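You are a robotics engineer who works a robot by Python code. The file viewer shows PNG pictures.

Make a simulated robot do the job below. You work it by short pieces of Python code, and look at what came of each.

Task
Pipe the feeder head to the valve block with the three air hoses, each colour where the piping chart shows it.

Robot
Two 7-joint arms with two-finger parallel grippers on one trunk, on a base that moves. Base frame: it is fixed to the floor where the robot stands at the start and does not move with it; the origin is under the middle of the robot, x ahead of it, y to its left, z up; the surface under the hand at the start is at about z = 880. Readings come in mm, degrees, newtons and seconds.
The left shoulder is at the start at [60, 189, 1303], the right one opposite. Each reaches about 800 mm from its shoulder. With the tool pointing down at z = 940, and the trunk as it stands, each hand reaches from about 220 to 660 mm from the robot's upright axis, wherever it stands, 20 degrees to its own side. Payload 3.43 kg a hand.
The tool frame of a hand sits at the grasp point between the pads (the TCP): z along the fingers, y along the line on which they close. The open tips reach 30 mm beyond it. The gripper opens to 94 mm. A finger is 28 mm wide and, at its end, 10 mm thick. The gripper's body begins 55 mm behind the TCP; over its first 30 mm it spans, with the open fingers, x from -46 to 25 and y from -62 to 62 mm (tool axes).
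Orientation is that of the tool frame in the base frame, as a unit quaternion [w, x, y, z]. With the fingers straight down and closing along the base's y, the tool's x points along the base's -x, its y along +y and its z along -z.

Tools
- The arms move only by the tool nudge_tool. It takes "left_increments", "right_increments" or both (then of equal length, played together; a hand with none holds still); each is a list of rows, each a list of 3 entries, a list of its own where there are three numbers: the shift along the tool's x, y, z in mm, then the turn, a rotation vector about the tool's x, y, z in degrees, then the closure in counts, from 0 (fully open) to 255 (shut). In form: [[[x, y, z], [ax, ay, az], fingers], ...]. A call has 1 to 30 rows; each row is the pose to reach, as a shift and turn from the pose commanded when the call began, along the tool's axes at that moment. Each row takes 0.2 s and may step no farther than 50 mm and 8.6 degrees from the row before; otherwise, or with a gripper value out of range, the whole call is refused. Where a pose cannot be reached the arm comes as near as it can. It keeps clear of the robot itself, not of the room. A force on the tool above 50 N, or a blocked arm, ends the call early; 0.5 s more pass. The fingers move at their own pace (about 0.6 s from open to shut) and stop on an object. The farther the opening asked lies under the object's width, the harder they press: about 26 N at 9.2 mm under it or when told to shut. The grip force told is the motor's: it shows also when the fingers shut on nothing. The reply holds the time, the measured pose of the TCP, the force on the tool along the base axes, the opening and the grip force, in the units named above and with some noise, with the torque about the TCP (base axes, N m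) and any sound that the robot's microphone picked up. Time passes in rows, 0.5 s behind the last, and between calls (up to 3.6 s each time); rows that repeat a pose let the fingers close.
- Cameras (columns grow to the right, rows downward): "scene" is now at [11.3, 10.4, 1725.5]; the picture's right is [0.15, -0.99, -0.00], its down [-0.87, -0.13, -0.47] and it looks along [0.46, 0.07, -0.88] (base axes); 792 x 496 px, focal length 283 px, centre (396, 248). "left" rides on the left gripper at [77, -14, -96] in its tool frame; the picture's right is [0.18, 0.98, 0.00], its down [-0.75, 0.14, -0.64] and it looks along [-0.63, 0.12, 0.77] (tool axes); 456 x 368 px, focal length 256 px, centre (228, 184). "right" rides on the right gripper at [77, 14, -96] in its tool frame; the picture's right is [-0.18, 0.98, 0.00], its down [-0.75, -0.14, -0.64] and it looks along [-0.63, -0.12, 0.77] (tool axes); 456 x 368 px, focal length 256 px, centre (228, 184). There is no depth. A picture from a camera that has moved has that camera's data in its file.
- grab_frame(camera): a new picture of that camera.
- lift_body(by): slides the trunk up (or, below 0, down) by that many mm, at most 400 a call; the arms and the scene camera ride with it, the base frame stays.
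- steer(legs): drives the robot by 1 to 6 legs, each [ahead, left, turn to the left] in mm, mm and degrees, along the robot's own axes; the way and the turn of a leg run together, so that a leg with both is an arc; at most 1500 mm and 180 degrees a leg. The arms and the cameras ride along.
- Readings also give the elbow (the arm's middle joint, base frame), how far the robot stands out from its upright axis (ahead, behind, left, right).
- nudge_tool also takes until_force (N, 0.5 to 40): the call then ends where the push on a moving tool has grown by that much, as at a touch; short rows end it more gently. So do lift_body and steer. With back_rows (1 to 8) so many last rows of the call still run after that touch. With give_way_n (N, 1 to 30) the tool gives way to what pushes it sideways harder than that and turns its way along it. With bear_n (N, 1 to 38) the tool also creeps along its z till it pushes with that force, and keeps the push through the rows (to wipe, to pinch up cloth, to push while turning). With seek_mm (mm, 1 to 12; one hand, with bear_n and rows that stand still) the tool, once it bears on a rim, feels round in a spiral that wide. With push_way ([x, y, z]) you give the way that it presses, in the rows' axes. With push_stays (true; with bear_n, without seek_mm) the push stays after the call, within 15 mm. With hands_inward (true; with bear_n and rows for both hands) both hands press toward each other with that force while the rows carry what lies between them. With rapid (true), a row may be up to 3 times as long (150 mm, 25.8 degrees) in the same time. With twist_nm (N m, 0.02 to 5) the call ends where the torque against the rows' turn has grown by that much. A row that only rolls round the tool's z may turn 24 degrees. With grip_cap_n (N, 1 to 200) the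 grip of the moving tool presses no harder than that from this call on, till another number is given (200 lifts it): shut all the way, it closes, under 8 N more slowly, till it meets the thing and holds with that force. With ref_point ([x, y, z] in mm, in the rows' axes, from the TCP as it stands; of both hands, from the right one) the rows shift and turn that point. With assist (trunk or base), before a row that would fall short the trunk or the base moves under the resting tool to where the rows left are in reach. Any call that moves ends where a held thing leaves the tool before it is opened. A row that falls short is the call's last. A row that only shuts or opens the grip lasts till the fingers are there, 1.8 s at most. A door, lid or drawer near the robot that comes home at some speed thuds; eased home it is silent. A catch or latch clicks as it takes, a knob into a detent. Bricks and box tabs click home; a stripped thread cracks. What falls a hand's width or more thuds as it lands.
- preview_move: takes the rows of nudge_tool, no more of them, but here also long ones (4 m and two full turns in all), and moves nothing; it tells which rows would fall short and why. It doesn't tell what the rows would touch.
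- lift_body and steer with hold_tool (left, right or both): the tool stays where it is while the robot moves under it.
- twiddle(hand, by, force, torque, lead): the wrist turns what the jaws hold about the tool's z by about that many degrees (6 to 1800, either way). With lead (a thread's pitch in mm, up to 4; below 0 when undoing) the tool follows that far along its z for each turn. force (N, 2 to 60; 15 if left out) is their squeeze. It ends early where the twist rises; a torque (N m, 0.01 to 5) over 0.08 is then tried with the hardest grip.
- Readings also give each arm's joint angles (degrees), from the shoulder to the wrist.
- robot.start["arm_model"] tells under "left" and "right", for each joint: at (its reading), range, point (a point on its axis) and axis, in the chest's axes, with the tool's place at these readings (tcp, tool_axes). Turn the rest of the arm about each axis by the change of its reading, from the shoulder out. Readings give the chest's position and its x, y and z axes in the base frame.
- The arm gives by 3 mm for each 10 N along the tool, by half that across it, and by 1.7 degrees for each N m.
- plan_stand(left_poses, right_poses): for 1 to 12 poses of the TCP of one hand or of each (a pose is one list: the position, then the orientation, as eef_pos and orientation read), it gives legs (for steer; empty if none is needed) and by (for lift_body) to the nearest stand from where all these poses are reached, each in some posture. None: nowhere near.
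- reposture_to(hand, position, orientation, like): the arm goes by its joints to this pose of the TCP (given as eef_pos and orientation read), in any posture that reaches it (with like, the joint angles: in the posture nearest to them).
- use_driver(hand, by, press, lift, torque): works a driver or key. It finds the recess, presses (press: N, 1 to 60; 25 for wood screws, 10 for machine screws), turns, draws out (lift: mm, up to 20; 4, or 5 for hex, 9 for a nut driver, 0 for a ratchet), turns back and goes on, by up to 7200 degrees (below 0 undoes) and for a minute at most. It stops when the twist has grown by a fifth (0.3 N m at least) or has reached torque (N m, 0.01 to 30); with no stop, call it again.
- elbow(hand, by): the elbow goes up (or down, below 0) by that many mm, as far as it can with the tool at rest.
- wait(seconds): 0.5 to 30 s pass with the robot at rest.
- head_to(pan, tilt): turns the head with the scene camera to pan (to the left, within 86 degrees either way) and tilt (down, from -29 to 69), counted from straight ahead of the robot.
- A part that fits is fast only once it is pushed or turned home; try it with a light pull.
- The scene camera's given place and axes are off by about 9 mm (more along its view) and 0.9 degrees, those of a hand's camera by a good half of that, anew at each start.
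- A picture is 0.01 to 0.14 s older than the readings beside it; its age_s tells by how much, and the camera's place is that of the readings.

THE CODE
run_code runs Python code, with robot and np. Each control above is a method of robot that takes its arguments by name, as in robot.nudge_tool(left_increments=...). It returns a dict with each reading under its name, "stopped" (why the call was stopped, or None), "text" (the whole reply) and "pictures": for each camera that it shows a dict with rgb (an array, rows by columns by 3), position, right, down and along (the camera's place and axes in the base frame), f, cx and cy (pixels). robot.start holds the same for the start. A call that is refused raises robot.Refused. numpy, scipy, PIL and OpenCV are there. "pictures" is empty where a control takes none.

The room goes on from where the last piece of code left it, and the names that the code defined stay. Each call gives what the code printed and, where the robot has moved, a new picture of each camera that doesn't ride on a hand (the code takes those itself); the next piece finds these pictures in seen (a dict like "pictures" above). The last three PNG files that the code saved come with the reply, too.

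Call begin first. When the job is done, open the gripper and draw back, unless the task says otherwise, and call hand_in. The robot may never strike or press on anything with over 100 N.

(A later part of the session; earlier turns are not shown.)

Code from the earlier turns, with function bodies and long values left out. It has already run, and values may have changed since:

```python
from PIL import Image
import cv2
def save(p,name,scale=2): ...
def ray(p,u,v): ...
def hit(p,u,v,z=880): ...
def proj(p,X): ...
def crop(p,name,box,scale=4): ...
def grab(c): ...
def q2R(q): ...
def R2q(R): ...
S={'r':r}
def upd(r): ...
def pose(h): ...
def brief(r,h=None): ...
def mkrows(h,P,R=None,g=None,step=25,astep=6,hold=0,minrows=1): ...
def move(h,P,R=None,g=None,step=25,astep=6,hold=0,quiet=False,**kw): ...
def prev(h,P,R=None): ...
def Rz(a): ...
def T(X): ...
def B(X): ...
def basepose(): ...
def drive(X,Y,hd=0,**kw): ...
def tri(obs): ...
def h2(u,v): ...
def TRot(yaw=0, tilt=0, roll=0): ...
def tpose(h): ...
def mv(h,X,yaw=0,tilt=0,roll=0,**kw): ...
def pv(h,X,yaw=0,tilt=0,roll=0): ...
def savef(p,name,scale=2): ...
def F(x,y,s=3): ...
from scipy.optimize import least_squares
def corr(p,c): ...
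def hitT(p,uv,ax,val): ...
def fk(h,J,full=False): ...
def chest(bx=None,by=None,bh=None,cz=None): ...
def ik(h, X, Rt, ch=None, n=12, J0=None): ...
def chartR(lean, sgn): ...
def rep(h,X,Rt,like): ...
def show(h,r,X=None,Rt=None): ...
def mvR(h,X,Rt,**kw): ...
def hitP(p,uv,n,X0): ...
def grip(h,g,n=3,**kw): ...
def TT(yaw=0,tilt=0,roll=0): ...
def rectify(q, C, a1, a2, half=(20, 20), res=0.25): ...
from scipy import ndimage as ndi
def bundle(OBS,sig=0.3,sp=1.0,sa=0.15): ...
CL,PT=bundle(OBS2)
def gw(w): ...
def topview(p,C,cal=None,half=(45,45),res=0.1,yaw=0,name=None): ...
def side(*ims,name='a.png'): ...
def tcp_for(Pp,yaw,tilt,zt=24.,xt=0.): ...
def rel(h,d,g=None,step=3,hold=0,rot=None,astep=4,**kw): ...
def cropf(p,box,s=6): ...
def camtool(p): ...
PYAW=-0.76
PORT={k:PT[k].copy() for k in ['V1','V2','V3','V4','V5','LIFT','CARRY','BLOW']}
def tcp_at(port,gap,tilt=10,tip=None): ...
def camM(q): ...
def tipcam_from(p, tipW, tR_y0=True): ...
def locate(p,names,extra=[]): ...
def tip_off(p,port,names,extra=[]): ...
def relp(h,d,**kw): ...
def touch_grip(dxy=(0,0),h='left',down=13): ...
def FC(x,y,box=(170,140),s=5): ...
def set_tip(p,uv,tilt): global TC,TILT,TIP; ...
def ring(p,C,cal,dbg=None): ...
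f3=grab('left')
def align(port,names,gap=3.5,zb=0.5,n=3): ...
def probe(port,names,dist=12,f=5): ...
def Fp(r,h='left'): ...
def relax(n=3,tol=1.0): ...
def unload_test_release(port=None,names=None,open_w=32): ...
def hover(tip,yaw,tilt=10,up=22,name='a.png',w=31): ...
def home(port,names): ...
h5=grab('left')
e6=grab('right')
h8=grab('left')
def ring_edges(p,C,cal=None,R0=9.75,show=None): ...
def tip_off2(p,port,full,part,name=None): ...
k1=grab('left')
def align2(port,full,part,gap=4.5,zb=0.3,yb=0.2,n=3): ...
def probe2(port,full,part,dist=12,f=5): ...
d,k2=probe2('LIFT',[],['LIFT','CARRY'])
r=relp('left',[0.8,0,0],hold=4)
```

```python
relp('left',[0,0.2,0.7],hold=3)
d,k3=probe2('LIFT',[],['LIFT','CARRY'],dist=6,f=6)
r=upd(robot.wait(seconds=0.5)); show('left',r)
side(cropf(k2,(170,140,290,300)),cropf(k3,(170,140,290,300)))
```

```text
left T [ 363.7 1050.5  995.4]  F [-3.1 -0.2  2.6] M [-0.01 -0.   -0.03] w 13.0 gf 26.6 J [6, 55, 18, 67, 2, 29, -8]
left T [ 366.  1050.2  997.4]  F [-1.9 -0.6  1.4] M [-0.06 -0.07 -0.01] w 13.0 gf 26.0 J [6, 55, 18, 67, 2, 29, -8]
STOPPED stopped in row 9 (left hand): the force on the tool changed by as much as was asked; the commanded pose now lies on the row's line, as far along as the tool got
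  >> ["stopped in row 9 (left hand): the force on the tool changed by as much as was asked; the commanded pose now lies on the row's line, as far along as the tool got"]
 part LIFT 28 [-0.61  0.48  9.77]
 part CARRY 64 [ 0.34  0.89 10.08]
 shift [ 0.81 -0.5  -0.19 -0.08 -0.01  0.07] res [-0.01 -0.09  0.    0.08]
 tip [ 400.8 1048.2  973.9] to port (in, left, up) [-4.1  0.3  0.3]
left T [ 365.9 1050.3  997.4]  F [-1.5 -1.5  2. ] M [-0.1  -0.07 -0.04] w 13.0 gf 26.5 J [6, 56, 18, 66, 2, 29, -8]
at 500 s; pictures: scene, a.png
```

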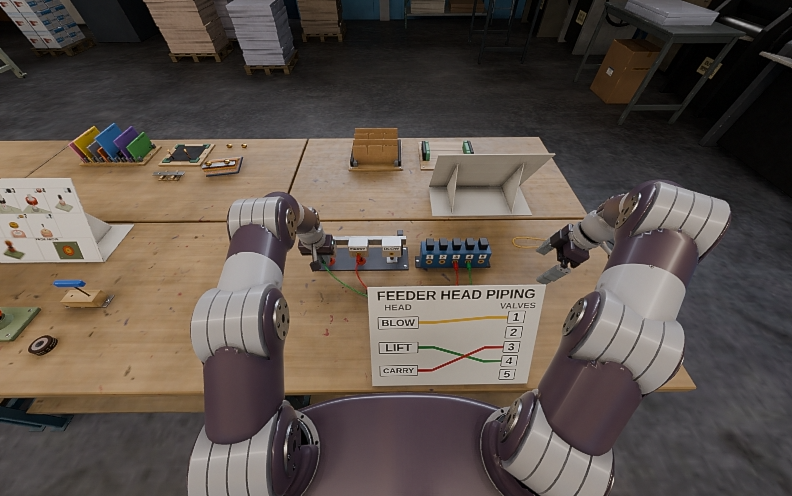

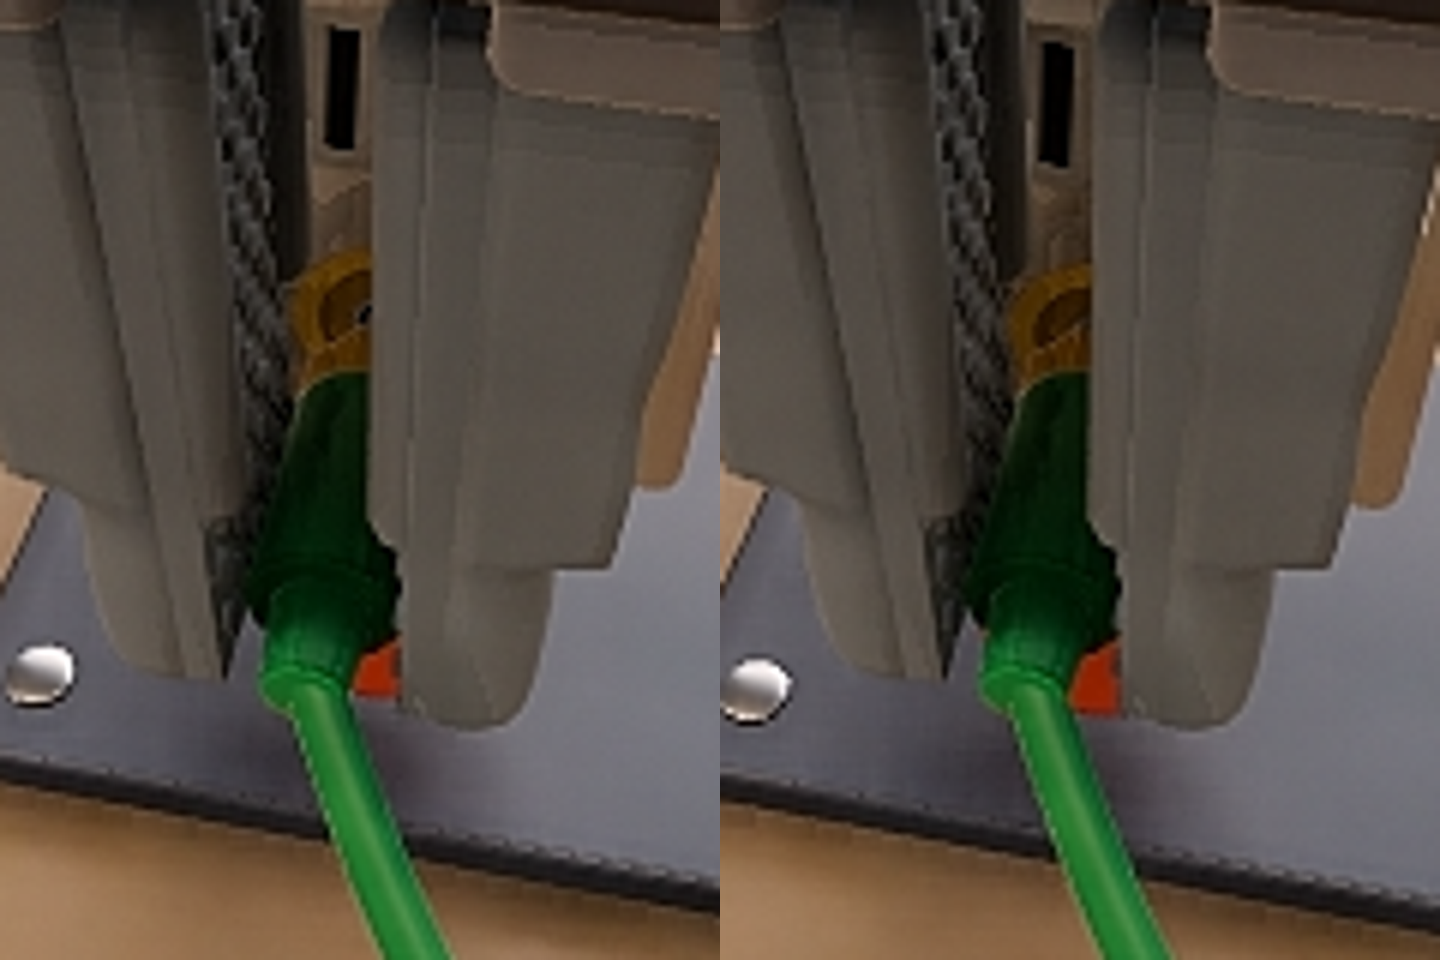

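```python
relp('left',[0,-0.2,0.4])
r=relp('left',[8.5,0,0],step=0.6,until_force=15,hold=2); snap='snap' in r['text']
k4=grab('left'); d,q=tip_off2(k4,'LIFT',[],['LIFT','CARRY'])
if snap: ok=unload_test_release()
k5=grab('left'); savef(k5,'a.png',3)
```

```text
left T [ 365.9 1050.3  997.4]  F [-2.2 -2.6  3.5] M [-0.07 -0.02 -0.08] w 13.0 gf 25.9 J [6, 56, 18, 66, 2, 29, -8]
left T [ 371.6 1049.4  996.7]  F [-8.9 -0.6  4. ] M [-0.03  0.16  0.01] w 13.0 gf 25.8 J [5, 58, 17, 64, 2, 31, -7]
  >> ['heard: snap']
 part LIFT 18 [ 0.22 -1.09  9.75]
 part CARRY 53 [-0.62  0.37 10.05]
 shift [-1.19  0.08  0.48 -0.28  0.02  0.25] res [ 0.08 -0.31 -0.06  0.28]
 tip [ 405.3 1048.6  973.9] to port (in, left, up) [-8.6 -0.1  0.3]
left T [ 371.5 1049.4  996.5]  F [-0.6 -1.3 -0.7] M [-0.02  0.03 -0.04] w 13.0 gf 25.9 J [5, 56, 17, 65, 2, 30, -8]
left T [ 371.5 1049.4  996.5]  F [-0.3 -1.5 -1. ] M [-0.02  0.01 -0.06] w 13.0 gf 26.0 J [5, 56, 17, 65, 2, 30, -8]
left T [ 371.5 1049.4  996.5]  F [-0.6 -1.6 -0.6] M [-0.04  0.05 -0.05] w 13.0 gf 25.9 J [5, 56, 17, 65, 2, 30, -8]
left T [ 371.5 1049.3  996.5]  F [-0.5  1.1 -0.5] M [0.02 0.04 0.02] w 13.0 gf 26.3 J [5, 56, 17, 65, 2, 30, -7]
left T [ 371.3 1049.3  996.3]  F [ 4.8  1.9 -0.8] M [ 0.   -0.09  0.08] w 13.0 gf 26.1 J [5, 56, 18, 66, 2, 29, -7]
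PULL [ 4.8  2.  -0.8]
left T [ 371.4 1049.3  996.5]  F [-0.1  1.6 -0.2] M [ 0.03 -0.01  0.  ] w 13.0 gf 25.5 J [5, 56, 17, 65, 2, 30, -7]
left T [ 372.3 1049.8  996.5]  F [0.  0.4 0. ] M [ 0.01  0.   -0.05] w 32.0 gf 0.0 J [6, 56, 17, 65, 3, 30, -8]
left T [ 368.4 1050.9 1031.6]  F [-0.1 -0.3 -0.3] M [ 0.01 -0.02  0.  ] w 32.0 gf 0.2 J [6, 51, 17, 69, 3, 32, -8]
at 514 s; pictures: scene, a.png
```

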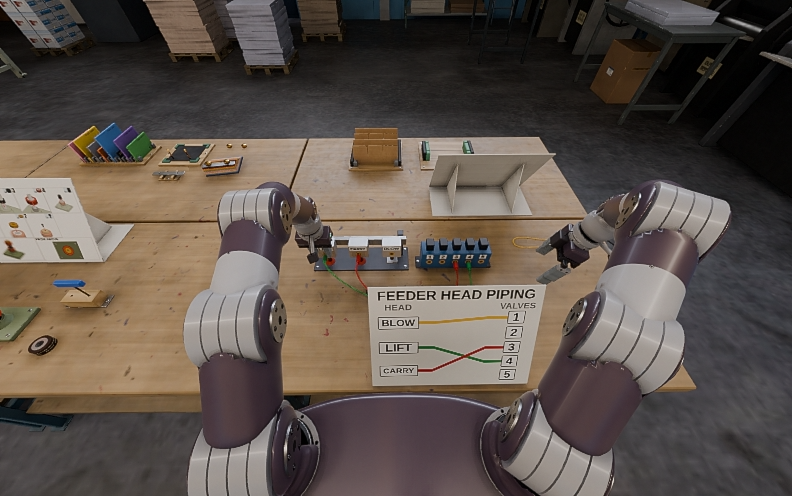

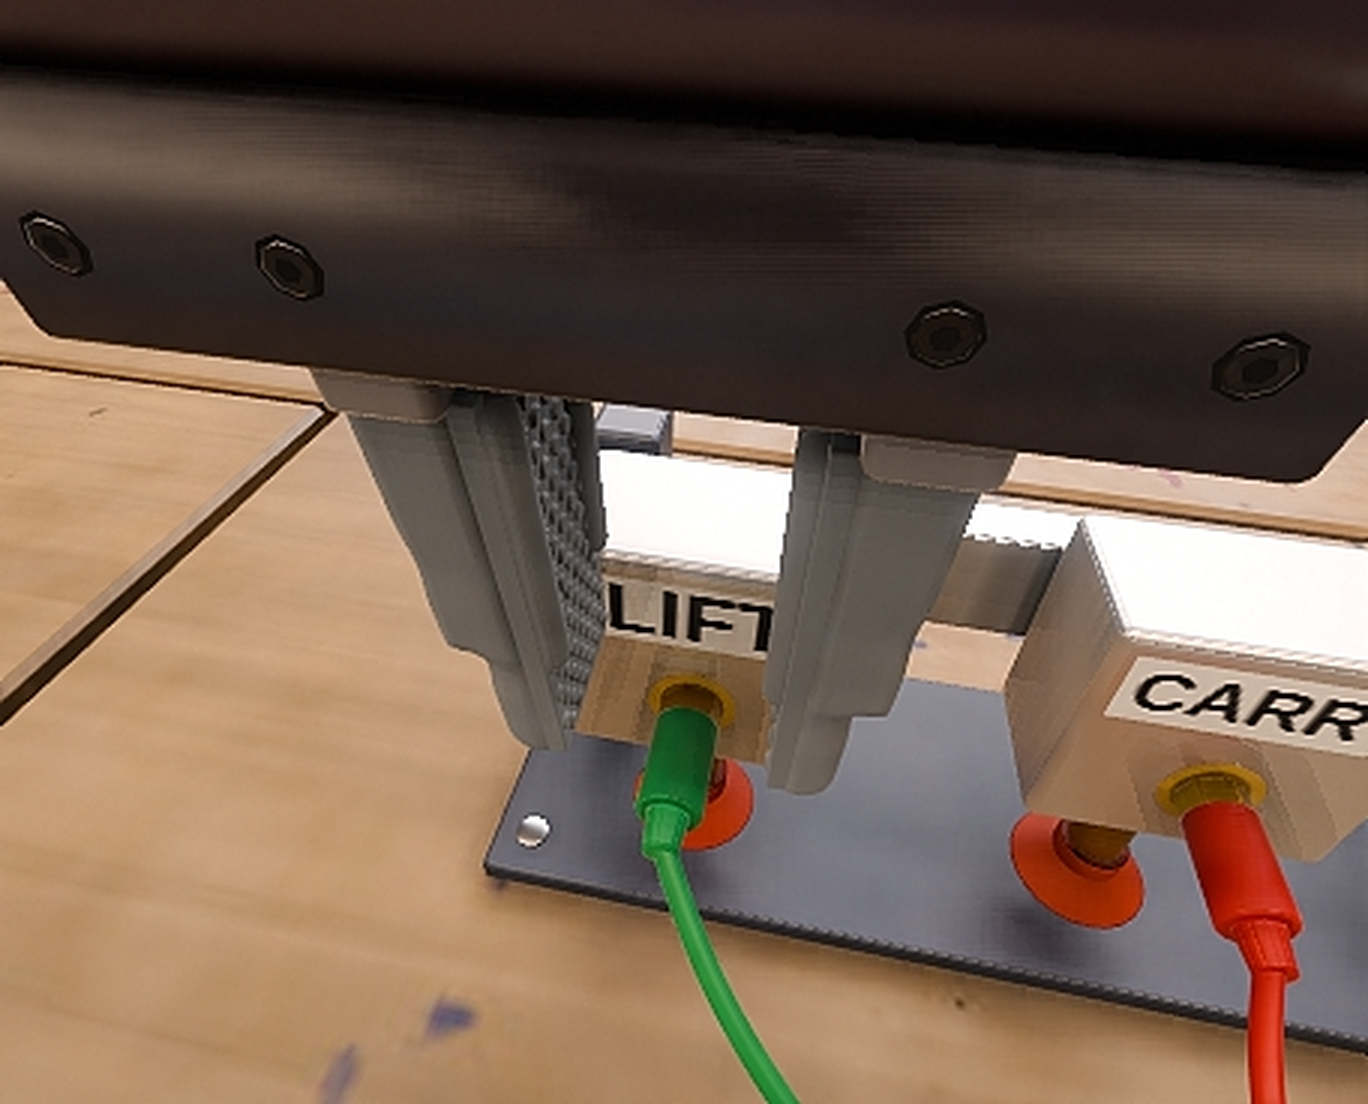

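```python
mv('left',[350,1049,1130],0,11,step=12)
r=upd(robot.lift_body(by=100)); print(r['chest position']); print(tpose('left')[0],tpose('right')[0])
p,R=tpose('right'); 
mvR('right',p+np.array([-20,0,20]),TT(50,18))
mv('right',[150,420,1240],yaw=20,tilt=10)
mv('right',[70,480,1250],yaw=0,tilt=0)
mv('left',[300,1049,1260],0,8)
mv('left',[130,1030,1260],0,0)
drive(-400,820)
r=drive(-400,-320)
```

```text
left T [ 351.6 1048.3 1130.2] err [ 1.6 -0.7  0.2] aerr [ 0.1  0.1 -0.6] F [-0.3  0.2 -0.1] w 32.0 gf 0.1 J [5, 38, 16, 76, 2, 40, -6]
[1280.3, 331.6, 1381.8]
[ 350.61373958 1047.5183462  1228.9       ] [ 254.0072435  408.6246814 1203.3      ]
right T [ 232.8  409.3 1223.9] err [-1.2  0.7  0.6] aerr [ 0.1 -0.1 -0.4] F [ 0.1 -0.1 -0.1] M [ 0.   -0.01 -0.01] w 94.3 gf 0.1 J [36, 39, 6, 92, 26, 45, -105]
right T [ 151.7  419.1 1240.2] err [ 1.7 -0.9  0.2] aerr [-0.1  0.1  0.4] F [ 0.4 -0.1  0.7] w 94.3 gf 0.1 J [38, 23, 10, 112, 17, 31, -72]
right T [  73.2  480.3 1250.5] err [3.2 0.3 0.5] aerr [ 0.   0.  -0.1] F [0.2 0.5 0.1] w 94.3 gf 0.1 J [32, 10, 11, 129, 0, 30, -32]
left T [ 299.6 1048.4 1262.3] err [-0.4 -0.6  2.3] aerr [ 0.2 -0.1  0.3] F [-1.  -0.5 -0.3] w 32.0 gf 0.1 J [6, 28, 15, 87, 1, 42, -6]
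left T [ 129.7 1029.8 1258.7] err [-0.3 -0.2 -1.3] aerr [-0.1 -0.1  0.1] F [ 0.2 -0.  -0.5] w 32.0 gf 0.0 J [5, 3, 24, 118, 0, 35, -4]
base [-4.037e+02  8.216e+02 -6.000e-01] None [393.0, 248.0, 261.0, 400.0]
base [-3.931e+02 -3.253e+02 -2.000e-01] None [400.0, 248.0, 261.0, 401.0]
at 533 s; pictures: scene
```

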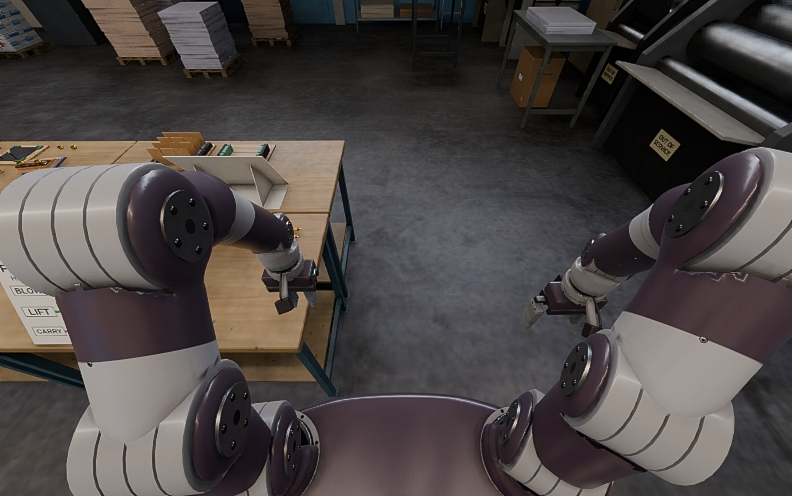

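```python
r=drive(-393,-400)
r=drive(560,-400)
if not r['stopped']: r=drive(560,-275,90)
print(tpose('left')[0],tpose('right')[0])
```

```text
base [-3.922e+02 -3.930e+02  2.000e-01] None [400.0, 248.0, 260.0, 404.0]
base [ 5.685e+02 -4.014e+02  2.000e-01] None [398.0, 257.0, 262.0, 400.0]
base [ 557.  -276.9   91.2] None [403.0, 260.0, 262.0, 400.0]
[ 335.51496188   74.67938372 1257.7       ] [ 887.30544468   34.46690936 1249.5       ]
at 546 s; pictures: scene
```

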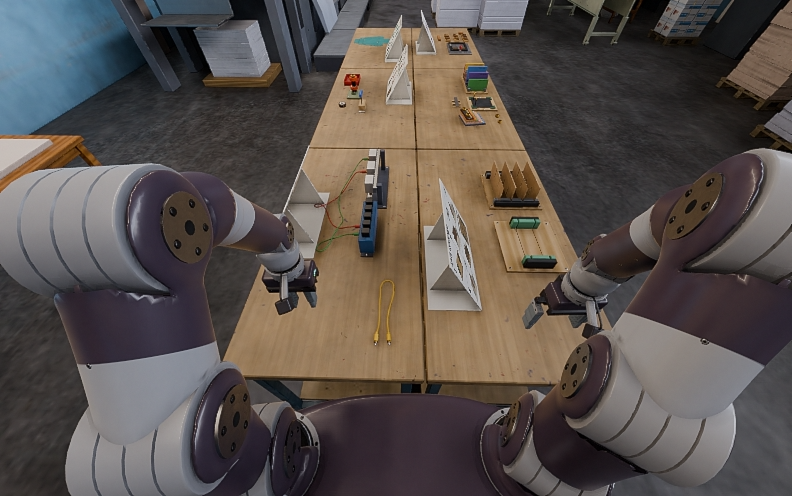

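```python
mv('left',[505,120,1100],90,0,g=0)
mv('left',[505,110,990],90,0)
y1=grab('left'); savef(y1,'a.png',2)
topview(y1,[510,140,889],half=(50,50),res=0.125,name='b.png')
```

```text
left T [ 507.9  119.2 1099.3] err [ 2.9 -0.8 -0.7] aerr [0.1 0.  0.1] F [-0.2  0.   0.5] w 93.9 gf 0.0 J [-24, 33, 31, 97, 0, 18, 23]
left T [503.5 108.8 990.3] err [-1.5 -1.2  0.3] aerr [-0.   0.1  0.1] F [ 0.1 -0.2  0.7] w 93.9 gf 0.1 J [-24, 50, 36, 86, -1, 8, 23]
at 550 s; pictures: scene, a.png, b.png
```

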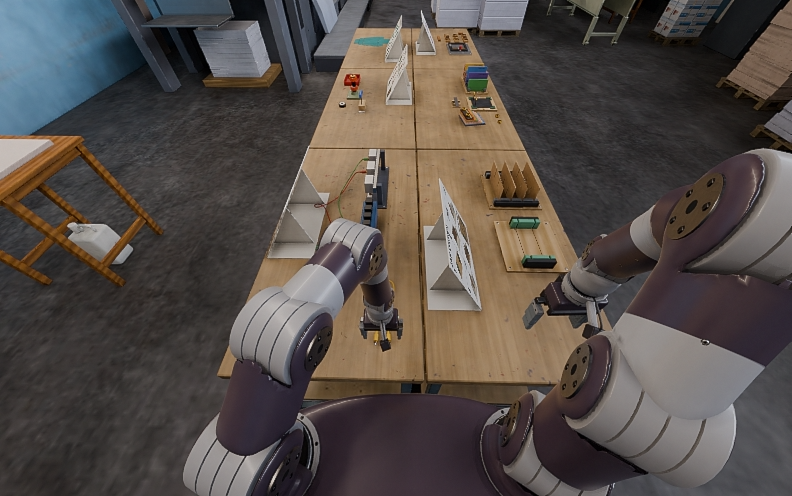

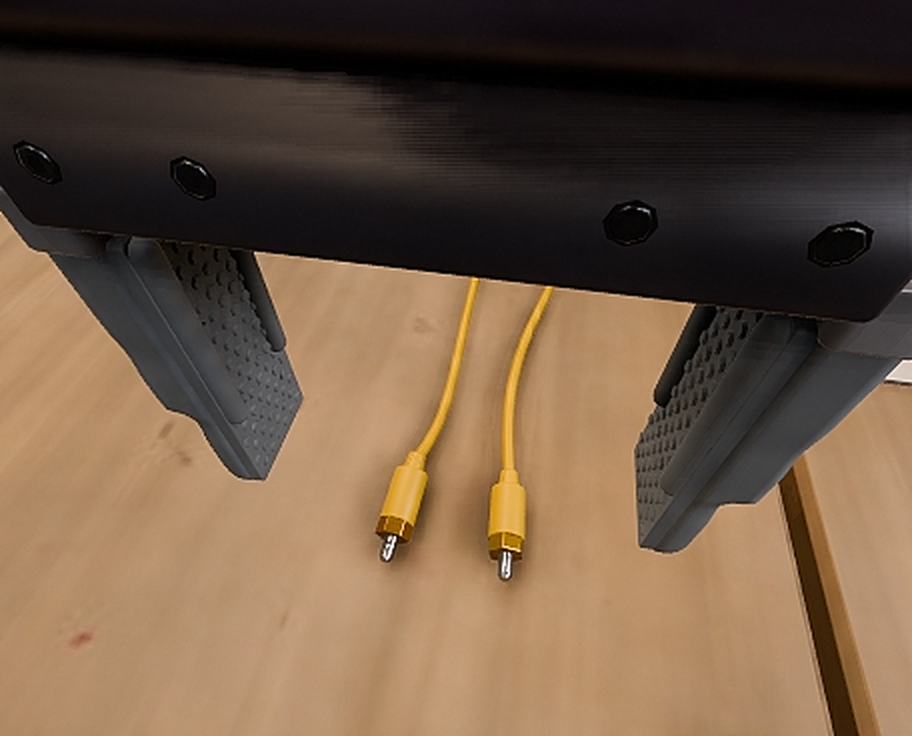

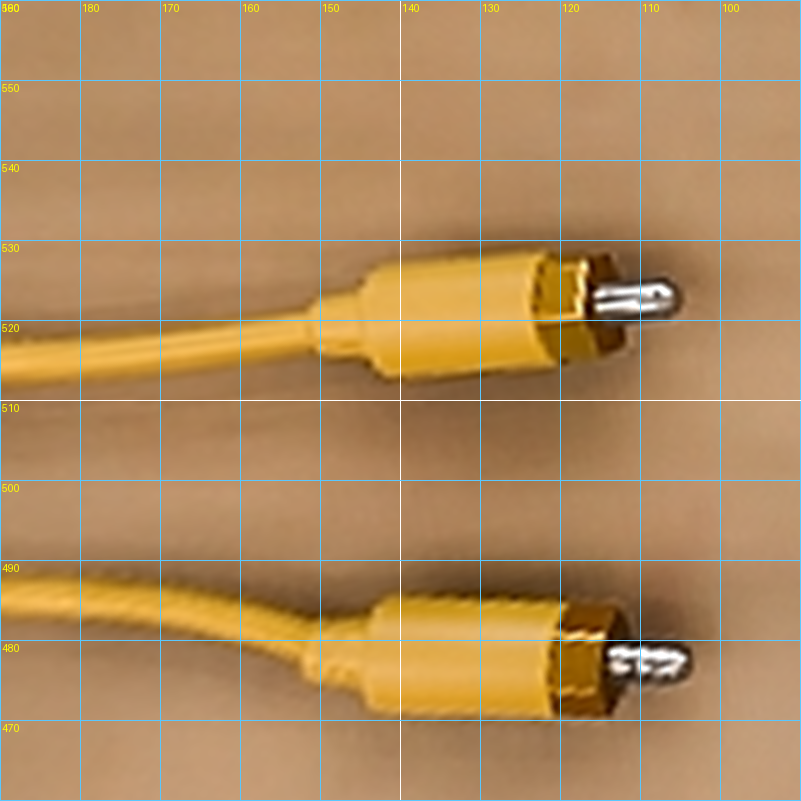

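```python
def relocate(c,yaw,dest,dyaw):
    mv('left',[c[0],c[1],960],yaw,0,g=gw(32),step=10)
    mv('left',[c[0],c[1],933],yaw,0,step=6,until_force=4,hold=1)
    p=grab('left'); I1=topview(p,[c[0],c[1],889],yaw=yaw,half=(35,35))
    pa,pb=touch_grip()
    z=tpose('left')[0][2]
    if not 11<S['r']['left_gripper_width']<15: print('BAD GRIP'); side(I1,cropf(pa,(170,140,290,300),4)); return
    rel('left',[0,0,40],step=5)
    r=mv('left',[dest[0],dest[1],z+40],dyaw,0,step=10,until_force=3)
    rel('left',[0,0,-30],step=4,until_force=3)
    rel('left',[0,0,-14],step=1,until_force=3)
    rel('left',[0,0,0.5])
    grip('left',gw(20)); grip('left',gw(34))
    rel('left',[0,0,60],step=6)
    side(I1,cropf(pa,(170,140,290,300),4),cropf(grab('left'),(120,120,340,368),3))
relocate((478,131),89,(285,170),105)
```

```text
left T [477.6 130.8 961.5] err [-0.4 -0.2  1.5] aerr [-0.2 -0.3  0.1] F [ 0.   0.3 -0.5] w 32.0 gf 0.0 J [-18, 57, 34, 80, 2, 9, 14]
left T [477.6 131.  931.7] err [-0.4  0.  -1.3] aerr [-0.1 -0.  -0.3] F [ 0.2 -0.8  0.9] w 32.0 gf 0.0 J [-19, 63, 34, 75, 1, 8, 15]
left T [477.4 131.5 919.6]  F [ 0.4  0.2 -0.6] M [0.02 0.04 0.02] w 32.0 gf 0.1 J [-19, 65, 34, 73, 1, 8, 15]
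left T [476.6 131.1 909.9]  F [ 0.3 -0.   0.2] M [-0.01 -0.02  0.  ] w 32.0 gf 0.0 J [-19, 67, 33, 72, 1, 8, 15]
STOPPED stopped in row 13 (left hand): the force on the tool changed by as much as was asked; the commanded pose now lies on the row's line, as far along as the tool got
  >> ["stopped in row 13 (left hand): the force on the tool changed by as much as was asked; the commanded pose now lies on the row's line, as far along as the tool got"]
left T [476.7 130.9 910.1]  F [0.9 0.2 0.3] M [ 0.02 -0.    0.  ] w 32.0 gf 0.1 J [-19, 67, 33, 72, 1, 8, 15]
elbow [ 457.   61. 1376.]
left T [477.  129.8 911.1]  F [-0.3  0.2  0.4] M [-0.02  0.01  0.  ] w 18.4 gf 0.0 J [-19, 67, 33, 72, 1, 8, 15]
left T [476.8 129.8 911.3]  F [ 0.1  0.1 -0.1] M [-0.01  0.03 -0.03] w 13.0 gf 26.0 J [-19, 67, 33, 72, 1, 8, 15]
left T [478.1 130.5 950. ]  F [0.1 0.  0.3] M [ 0.03 -0.01  0.02] w 13.0 gf 26.0 J [-19, 59, 34, 78, 1, 9, 16]
left T [284.3 170.3 953.3] err [-0.7  0.3  2. ] aerr [ 0.1  0.  -0.2] F [-0.1  0.5 -0.5] w 12.9 gf 25.7 J [10, 62, 30, 73, 0, 14, 3]
left T [286.3 169.9 923. ]  F [-0.1  0.2  0.2] M [0.02 0.01 0.03] w 12.9 gf 26.2 J [10, 68, 30, 68, 0, 14, 3]
left T [283.4 169.2 910.4]  F [-0.2  0.3  0. ] M [ 0.01 -0.01 -0.01] w 12.9 gf 25.9 J [10, 71, 29, 66, 0, 14, 3]
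STOPPED stopped in row 14 (left hand): the force on the tool changed by as much as was asked; the commanded pose now lies on the row's line, as far along as the tool got
  >> ["stopped in row 14 (left hand): the force on the tool changed by as much as was asked; the commanded pose now lies on the row's line, as far along as the tool got"]
left T [283.4 169.1 910.5]  F [-0.2  0.3 -0.8] M [0.01 0.   0.02] w 12.9 gf 25.6 J [10, 71, 29, 66, 0, 14, 3]
left T [283.4 169.3 910.6]  F [-0.  -0.3  0.2] M [-0.03 -0.02  0.02] w 19.6 gf 0.1 J [10, 71, 29, 66, 0, 14, 4]
left T [283.5 169.3 910.7]  F [0.2 0.1 0.1] M [-0.02  0.    0.  ] w 34.0 gf 0.1 J [10, 71, 29, 66, 0, 14, 4]
left T [285.2 169.  970.4]  F [-0.2 -0.5 -0.6] M [-0.02 -0.01  0.02] w 34.0 gf 0.0 J [10, 59, 31, 75, 0, 15, 4]
at 582 s; pictures: scene, a.png
```

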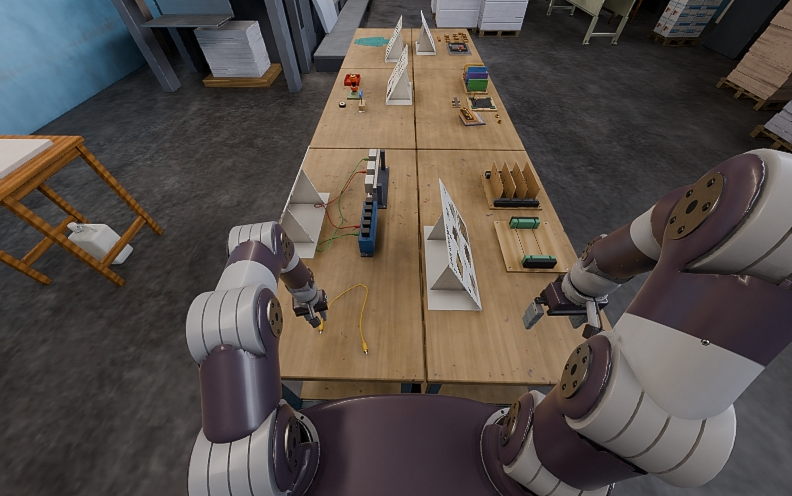

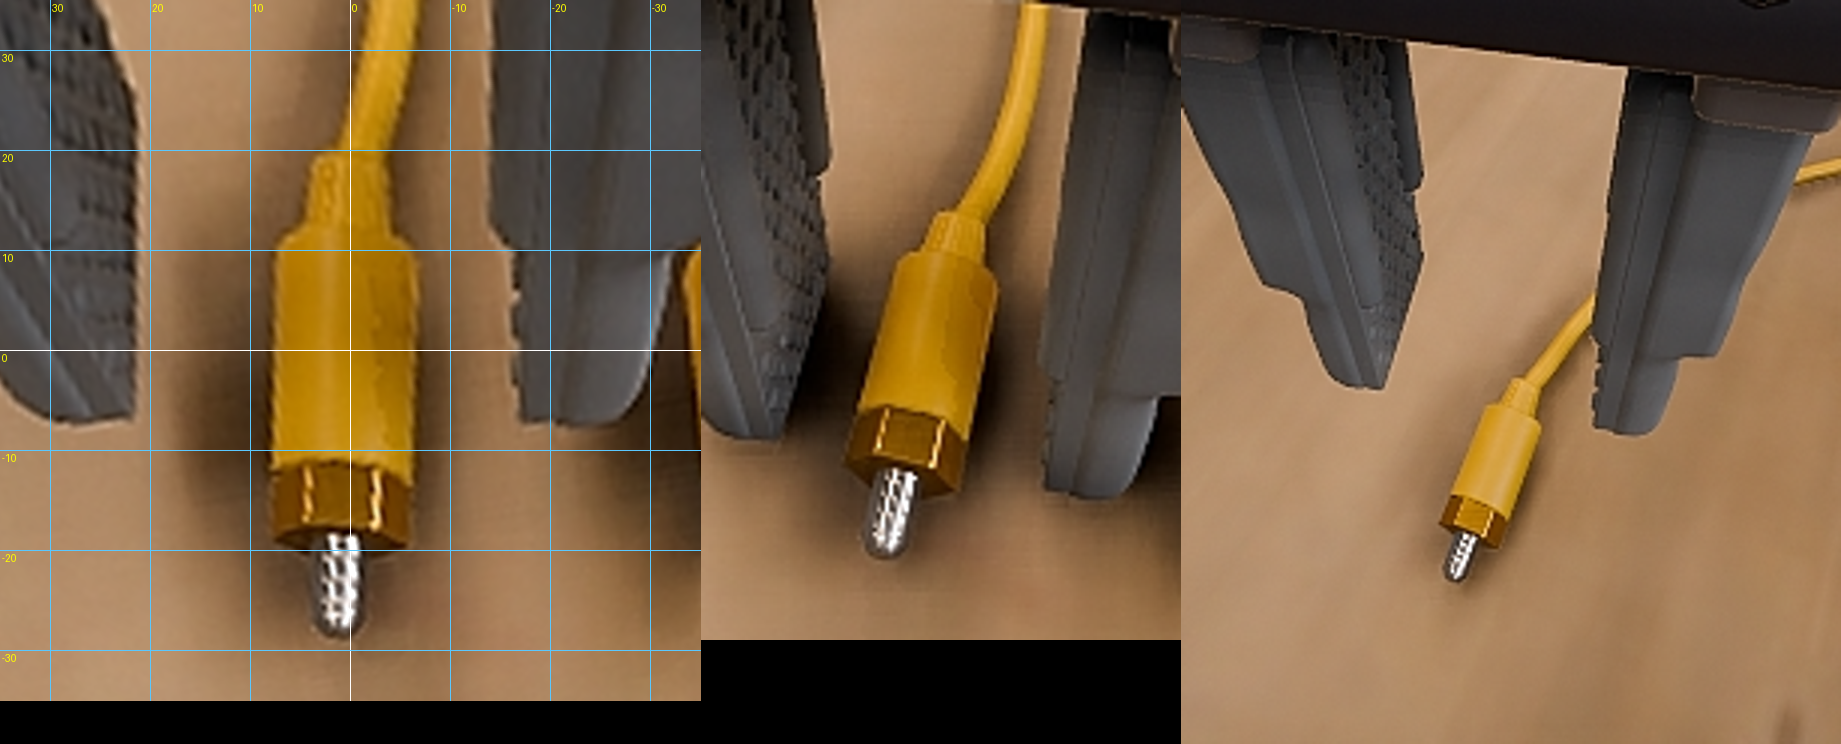

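```python
print(T(hit(seen['scene'],365,347,889)))
mv('left',[440,90,1000],95,0,g=0)
y2=grab('left'); savef(y2,'a.png',2)
topview(y2,[440,110,889],half=(50,50),res=0.125,name='b.png')
```

```text
[445.73453218  99.49137035 889.        ]
left T [439.6  89.9 999.2] err [-0.4 -0.1 -0.8] aerr [ 0.2  0.3 -0.3] F [ 0.7 -0.2  0.1] w 93.8 gf 0.0 J [-14, 44, 41, 93, -2, 2, 20]
at 585 s; pictures: scene, a.png, b.png
```

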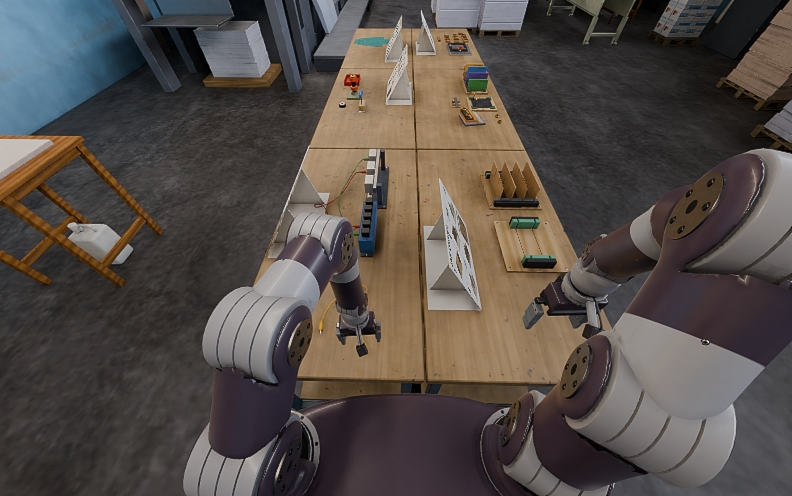

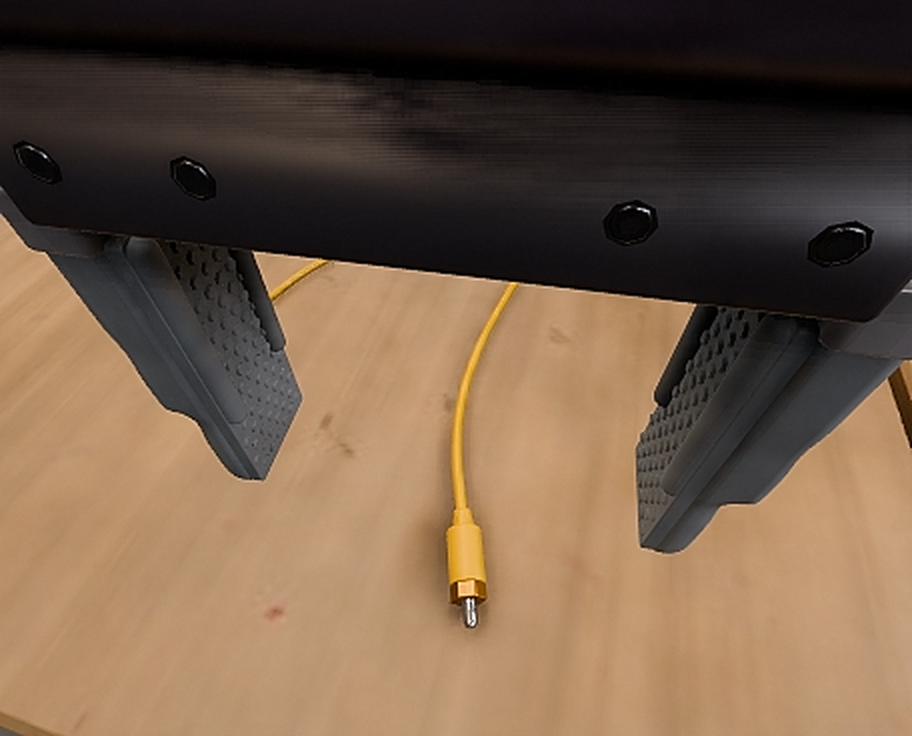

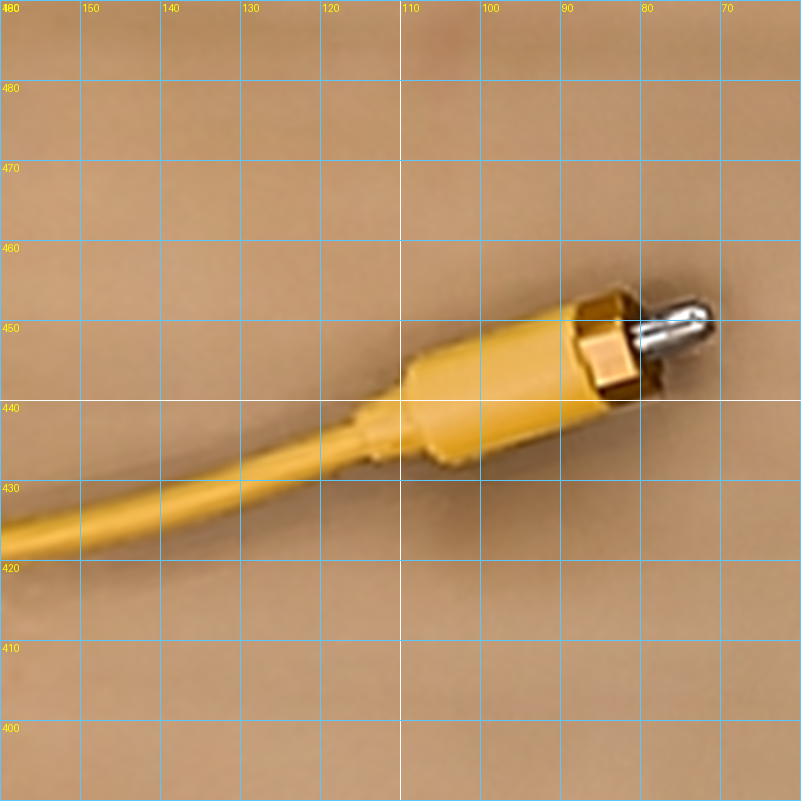

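```python
relocate((442.3,95),108.6,(360,150),112)
mv('left',[330,130,1100],90,0,g=0)
y3=grab('left'); savef(y3,'b.png',2)
```

```text
left T [441.9  96.1 959.2] err [-0.4  1.1 -0.8] aerr [-0.   0.1 -0.2] F [ 0.1 -0.2  1.2] w 31.6 gf 0.0 J [-15, 51, 43, 84, 1, 2, 31]
left T [441.5  93.9 934.8] err [-0.8 -1.1  1.8] aerr [-0.1 -0.   0.1] F [-0.6  0.8  0.5] w 31.6 gf 0.0 J [-15, 55, 45, 78, 1, 2, 32]
left T [444.8  93.2 920.3]  F [ 0.8 -1.2  0.5] M [-0.    0.01 -0.02] w 31.6 gf 0.1 J [-15, 58, 45, 76, 1, 1, 32]
left T [443.6  93.  909.2]  F [-0.2  0.8 -0.6] M [ 0.01 -0.03 -0.01] w 31.6 gf 0.1 J [-15, 57, 51, 69, 0, 3, 32]
STOPPED stopped in row 13 (left hand): the force on the tool changed by as much as was asked; the commanded pose now lies on the row's line, as far along as the tool got
  >> ["stopped in row 13 (left hand): the force on the tool changed by as much as was asked; the commanded pose now lies on the row's line, as far along as the tool got"]
left T [445.   93.4 911.5]  F [ 0.3 -0.1  0.9] M [0.02 0.01 0.01] w 31.6 gf 0.1 J [-15, 57, 51, 69, 0, 3, 32]
elbow [ 431.   46. 1385.]
left T [444.6  93.4 911.7]  F [ 0.  -0.2 -0. ] M [0.04 0.   0.01] w 17.7 gf 0.1 J [-15, 57, 51, 69, 0, 3, 32]
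left T [443.8  92.5 910. ]  F [ 0.3 -0.1  1.4] M [-0.01 -0.01  0.03] w 13.2 gf 26.2 J [-15, 57, 51, 69, 0, 3, 33]
left T [443.6  92.4 951.7]  F [-0.6  0.   0.4] M [0.01 0.02 0.05] w 13.2 gf 26.0 J [-15, 48, 52, 76, 0, 4, 33]
left T [360.  150.  950.5] err [-0.  -0.   0.5] aerr [ 0.   0.  -0.2] F [ 0.2 -0.1 -0.6] w 13.2 gf 26.2 J [0, 54, 46, 68, 0, 12, 21]
left T [360.9 149.5 918.9]  F [ 0.3 -0.   0.5] M [ 0.   -0.04  0.  ] w 13.1 gf 25.7 J [0, 61, 44, 63, 0, 11, 21]
left T [360.1 151.1 910.6]  F [ 0.4  0.4 -0.2] M [ 0.01 -0.02 -0.01] w 13.1 gf 26.5 J [0, 63, 44, 62, 0, 11, 21]
STOPPED stopped in row 11 (left hand): the force on the tool changed by as much as was asked; the commanded pose now lies on the row's line, as far along as the tool got
  >> ["stopped in row 11 (left hand): the force on the tool changed by as much as was asked; the commanded pose now lies on the row's line, as far along as the tool got"]
left T [360.6 150.3 911.5]  F [ 1.2 -0.6  0.1] M [ 0.   -0.01  0.  ] w 13.1 gf 26.1 J [0, 63, 44, 62, 0, 11, 21]
left T [360.9 150.3 911.7]  F [0.2 0.1 0.1] M [ 0.02 -0.03 -0.02] w 20.3 gf 0.0 J [0, 63, 44, 62, 0, 11, 21]
left T [360.3 150.3 911.9]  F [-0.1 -0.3 -0.1] M [-0.01  0.01 -0.01] w 34.0 gf 0.0 J [0, 63, 44, 62, 0, 11, 21]
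left T [359.4 150.3 970.3]  F [0.7 0.2 0.7] M [ 0.03  0.01 -0.01] w 34.0 gf 0.1 J [0, 50, 46, 71, 0, 13, 21]
left T [ 331.6  129.  1100.1] err [ 1.6 -1.   0.1] aerr [ 0.4 -0.2  0.6] F [-0.1 -0.3 -0.4] w 93.5 gf 0.0 J [5, 24, 45, 90, 1, 20, -6]
at 613 s; pictures: scene, a.png, b.png
```

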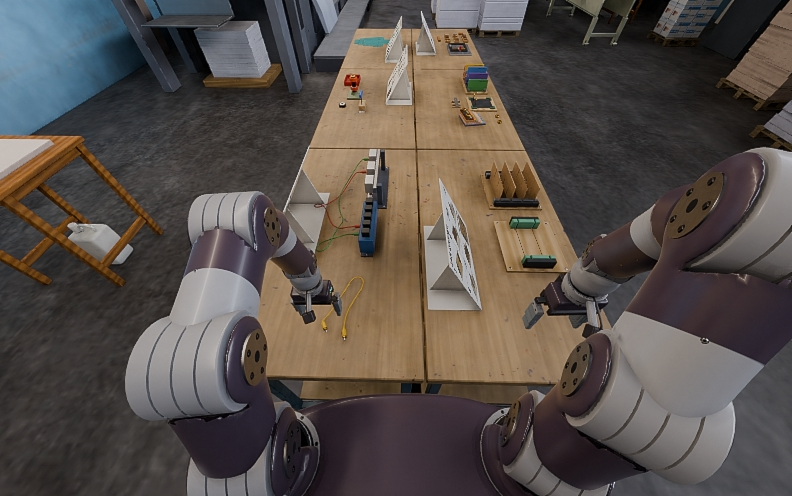

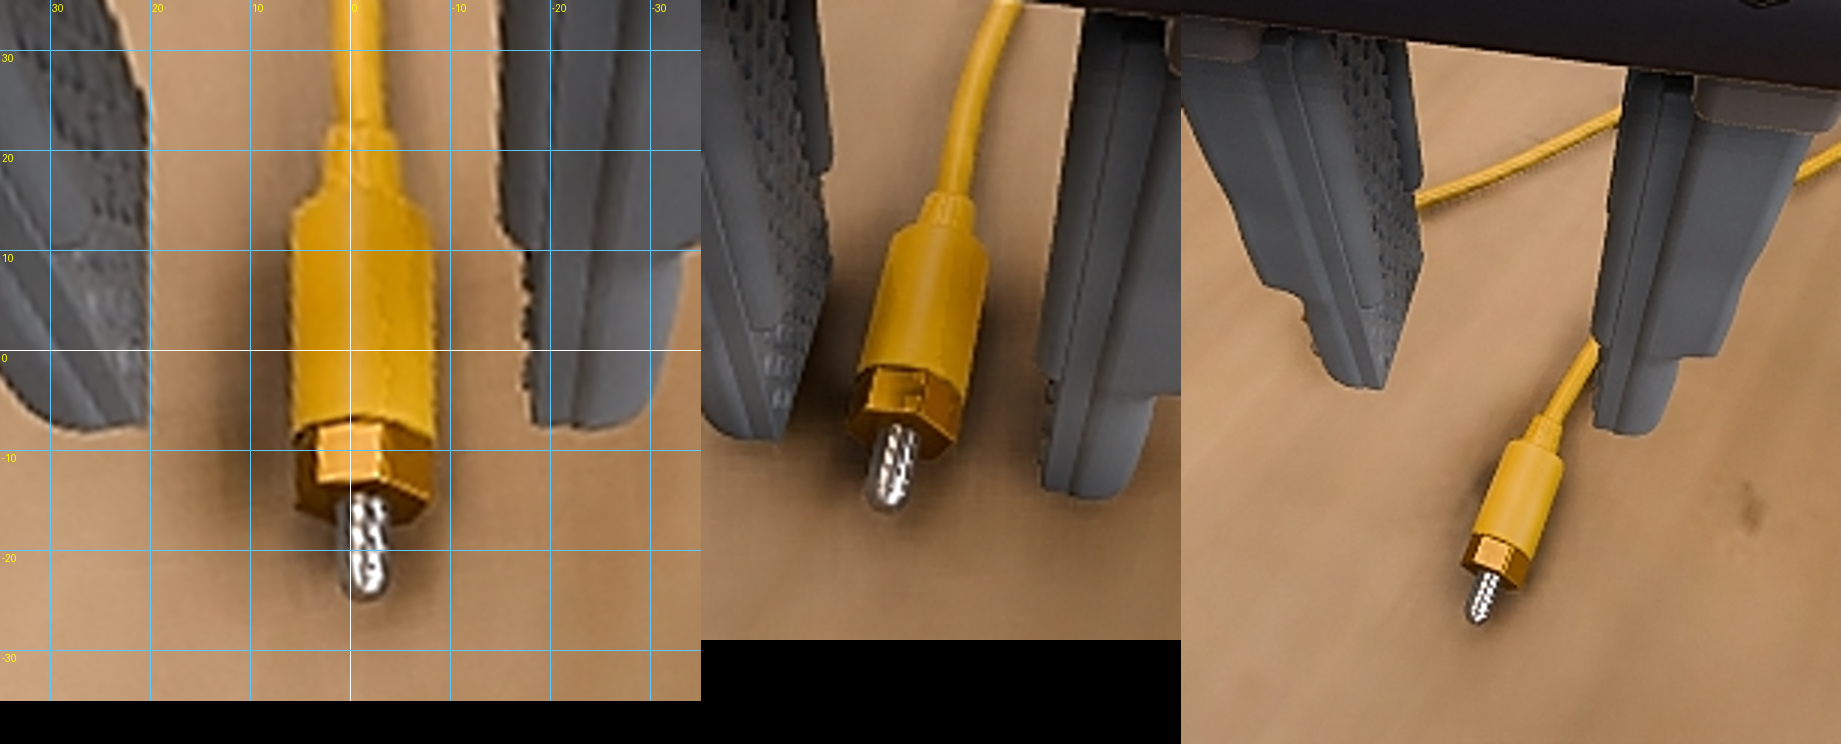

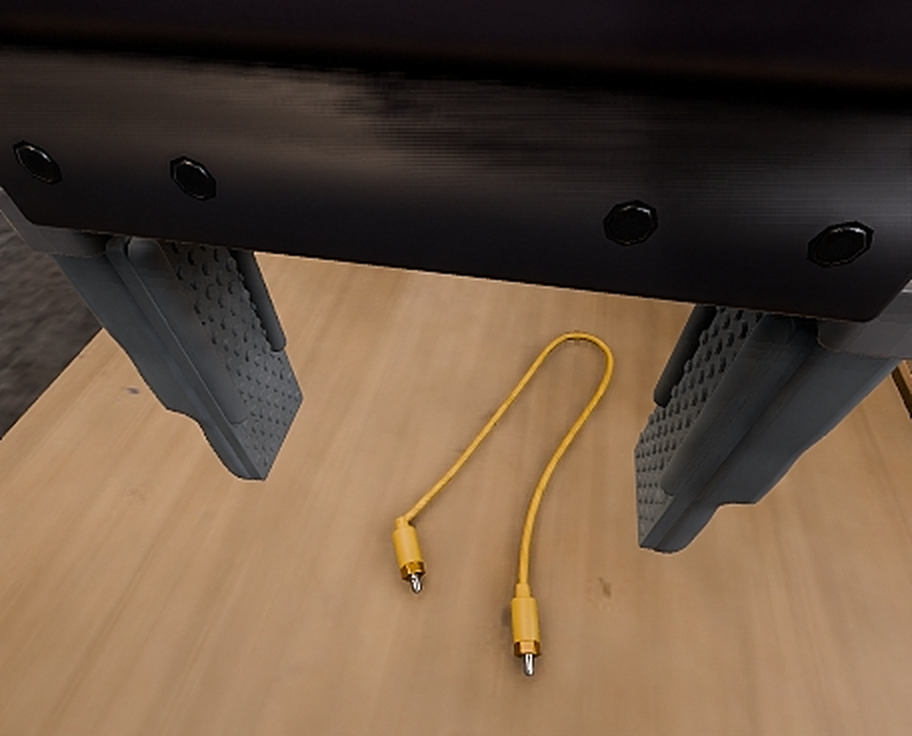

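```python
for uv in [(529,676),(522,585),(417,592),(401,519)]: print(hitT(corr(y3,CL),F(*uv,2),2,889).round())
mv('left',[320,320,1080],90,25)
y4=grab('left'); savef(y4,'a.png',3)
mv('left',[335,100,1258],90,0)
r=drive(560,-400,90)
r=drive(560,-400,0)
r=drive(-400,-400,0)
r=drive(-400,60,0)
r=drive(-250,60,0)
print(tpose('left')[0],tpose('right')[0])
```

```text
[373. 119. 889.]
[364. 164. 889.]
[306. 148. 889.]
[286. 189. 889.]
left T [ 321.8  321.3 1080.1] err [1.8 1.3 0.1] aerr [-0.3  0.  -0.4] F [-0.2 -0.3 -0.8] w 93.5 gf 0.0 J [4, 46, 39, 61, 15, 10, -20]
left T [ 334.2   98.5 1257.5] err [-0.8 -1.5 -0.5] aerr [ 0.4  0.2 -0.1] F [-0.   0.1  0.2] w 93.5 gf 0.0 J [4, 0, 36, 105, 0, 39, -6]
base [ 557.7 -402.    90. ] None [425.0, 263.0, 276.0, 400.0]
base [ 565.4 -398.6   -0.8] None [427.0, 253.0, 277.0, 399.0]
base [-431.8 -394.6   -1.1] None [423.0, 263.0, 276.0, 400.0]
base [-4.005e+02  5.350e+01  1.000e-01] None [426.0, 261.0, 274.0, 402.0]
base [-2.471e+02  6.390e+01  1.000e-01] None [421.0, 255.0, 276.0, 400.0]
[ 128.89623262  276.1440226  1258.4       ] [  52.37433768 -276.00139266 1251.2       ]
at 636 s; pictures: scene, a.png
```

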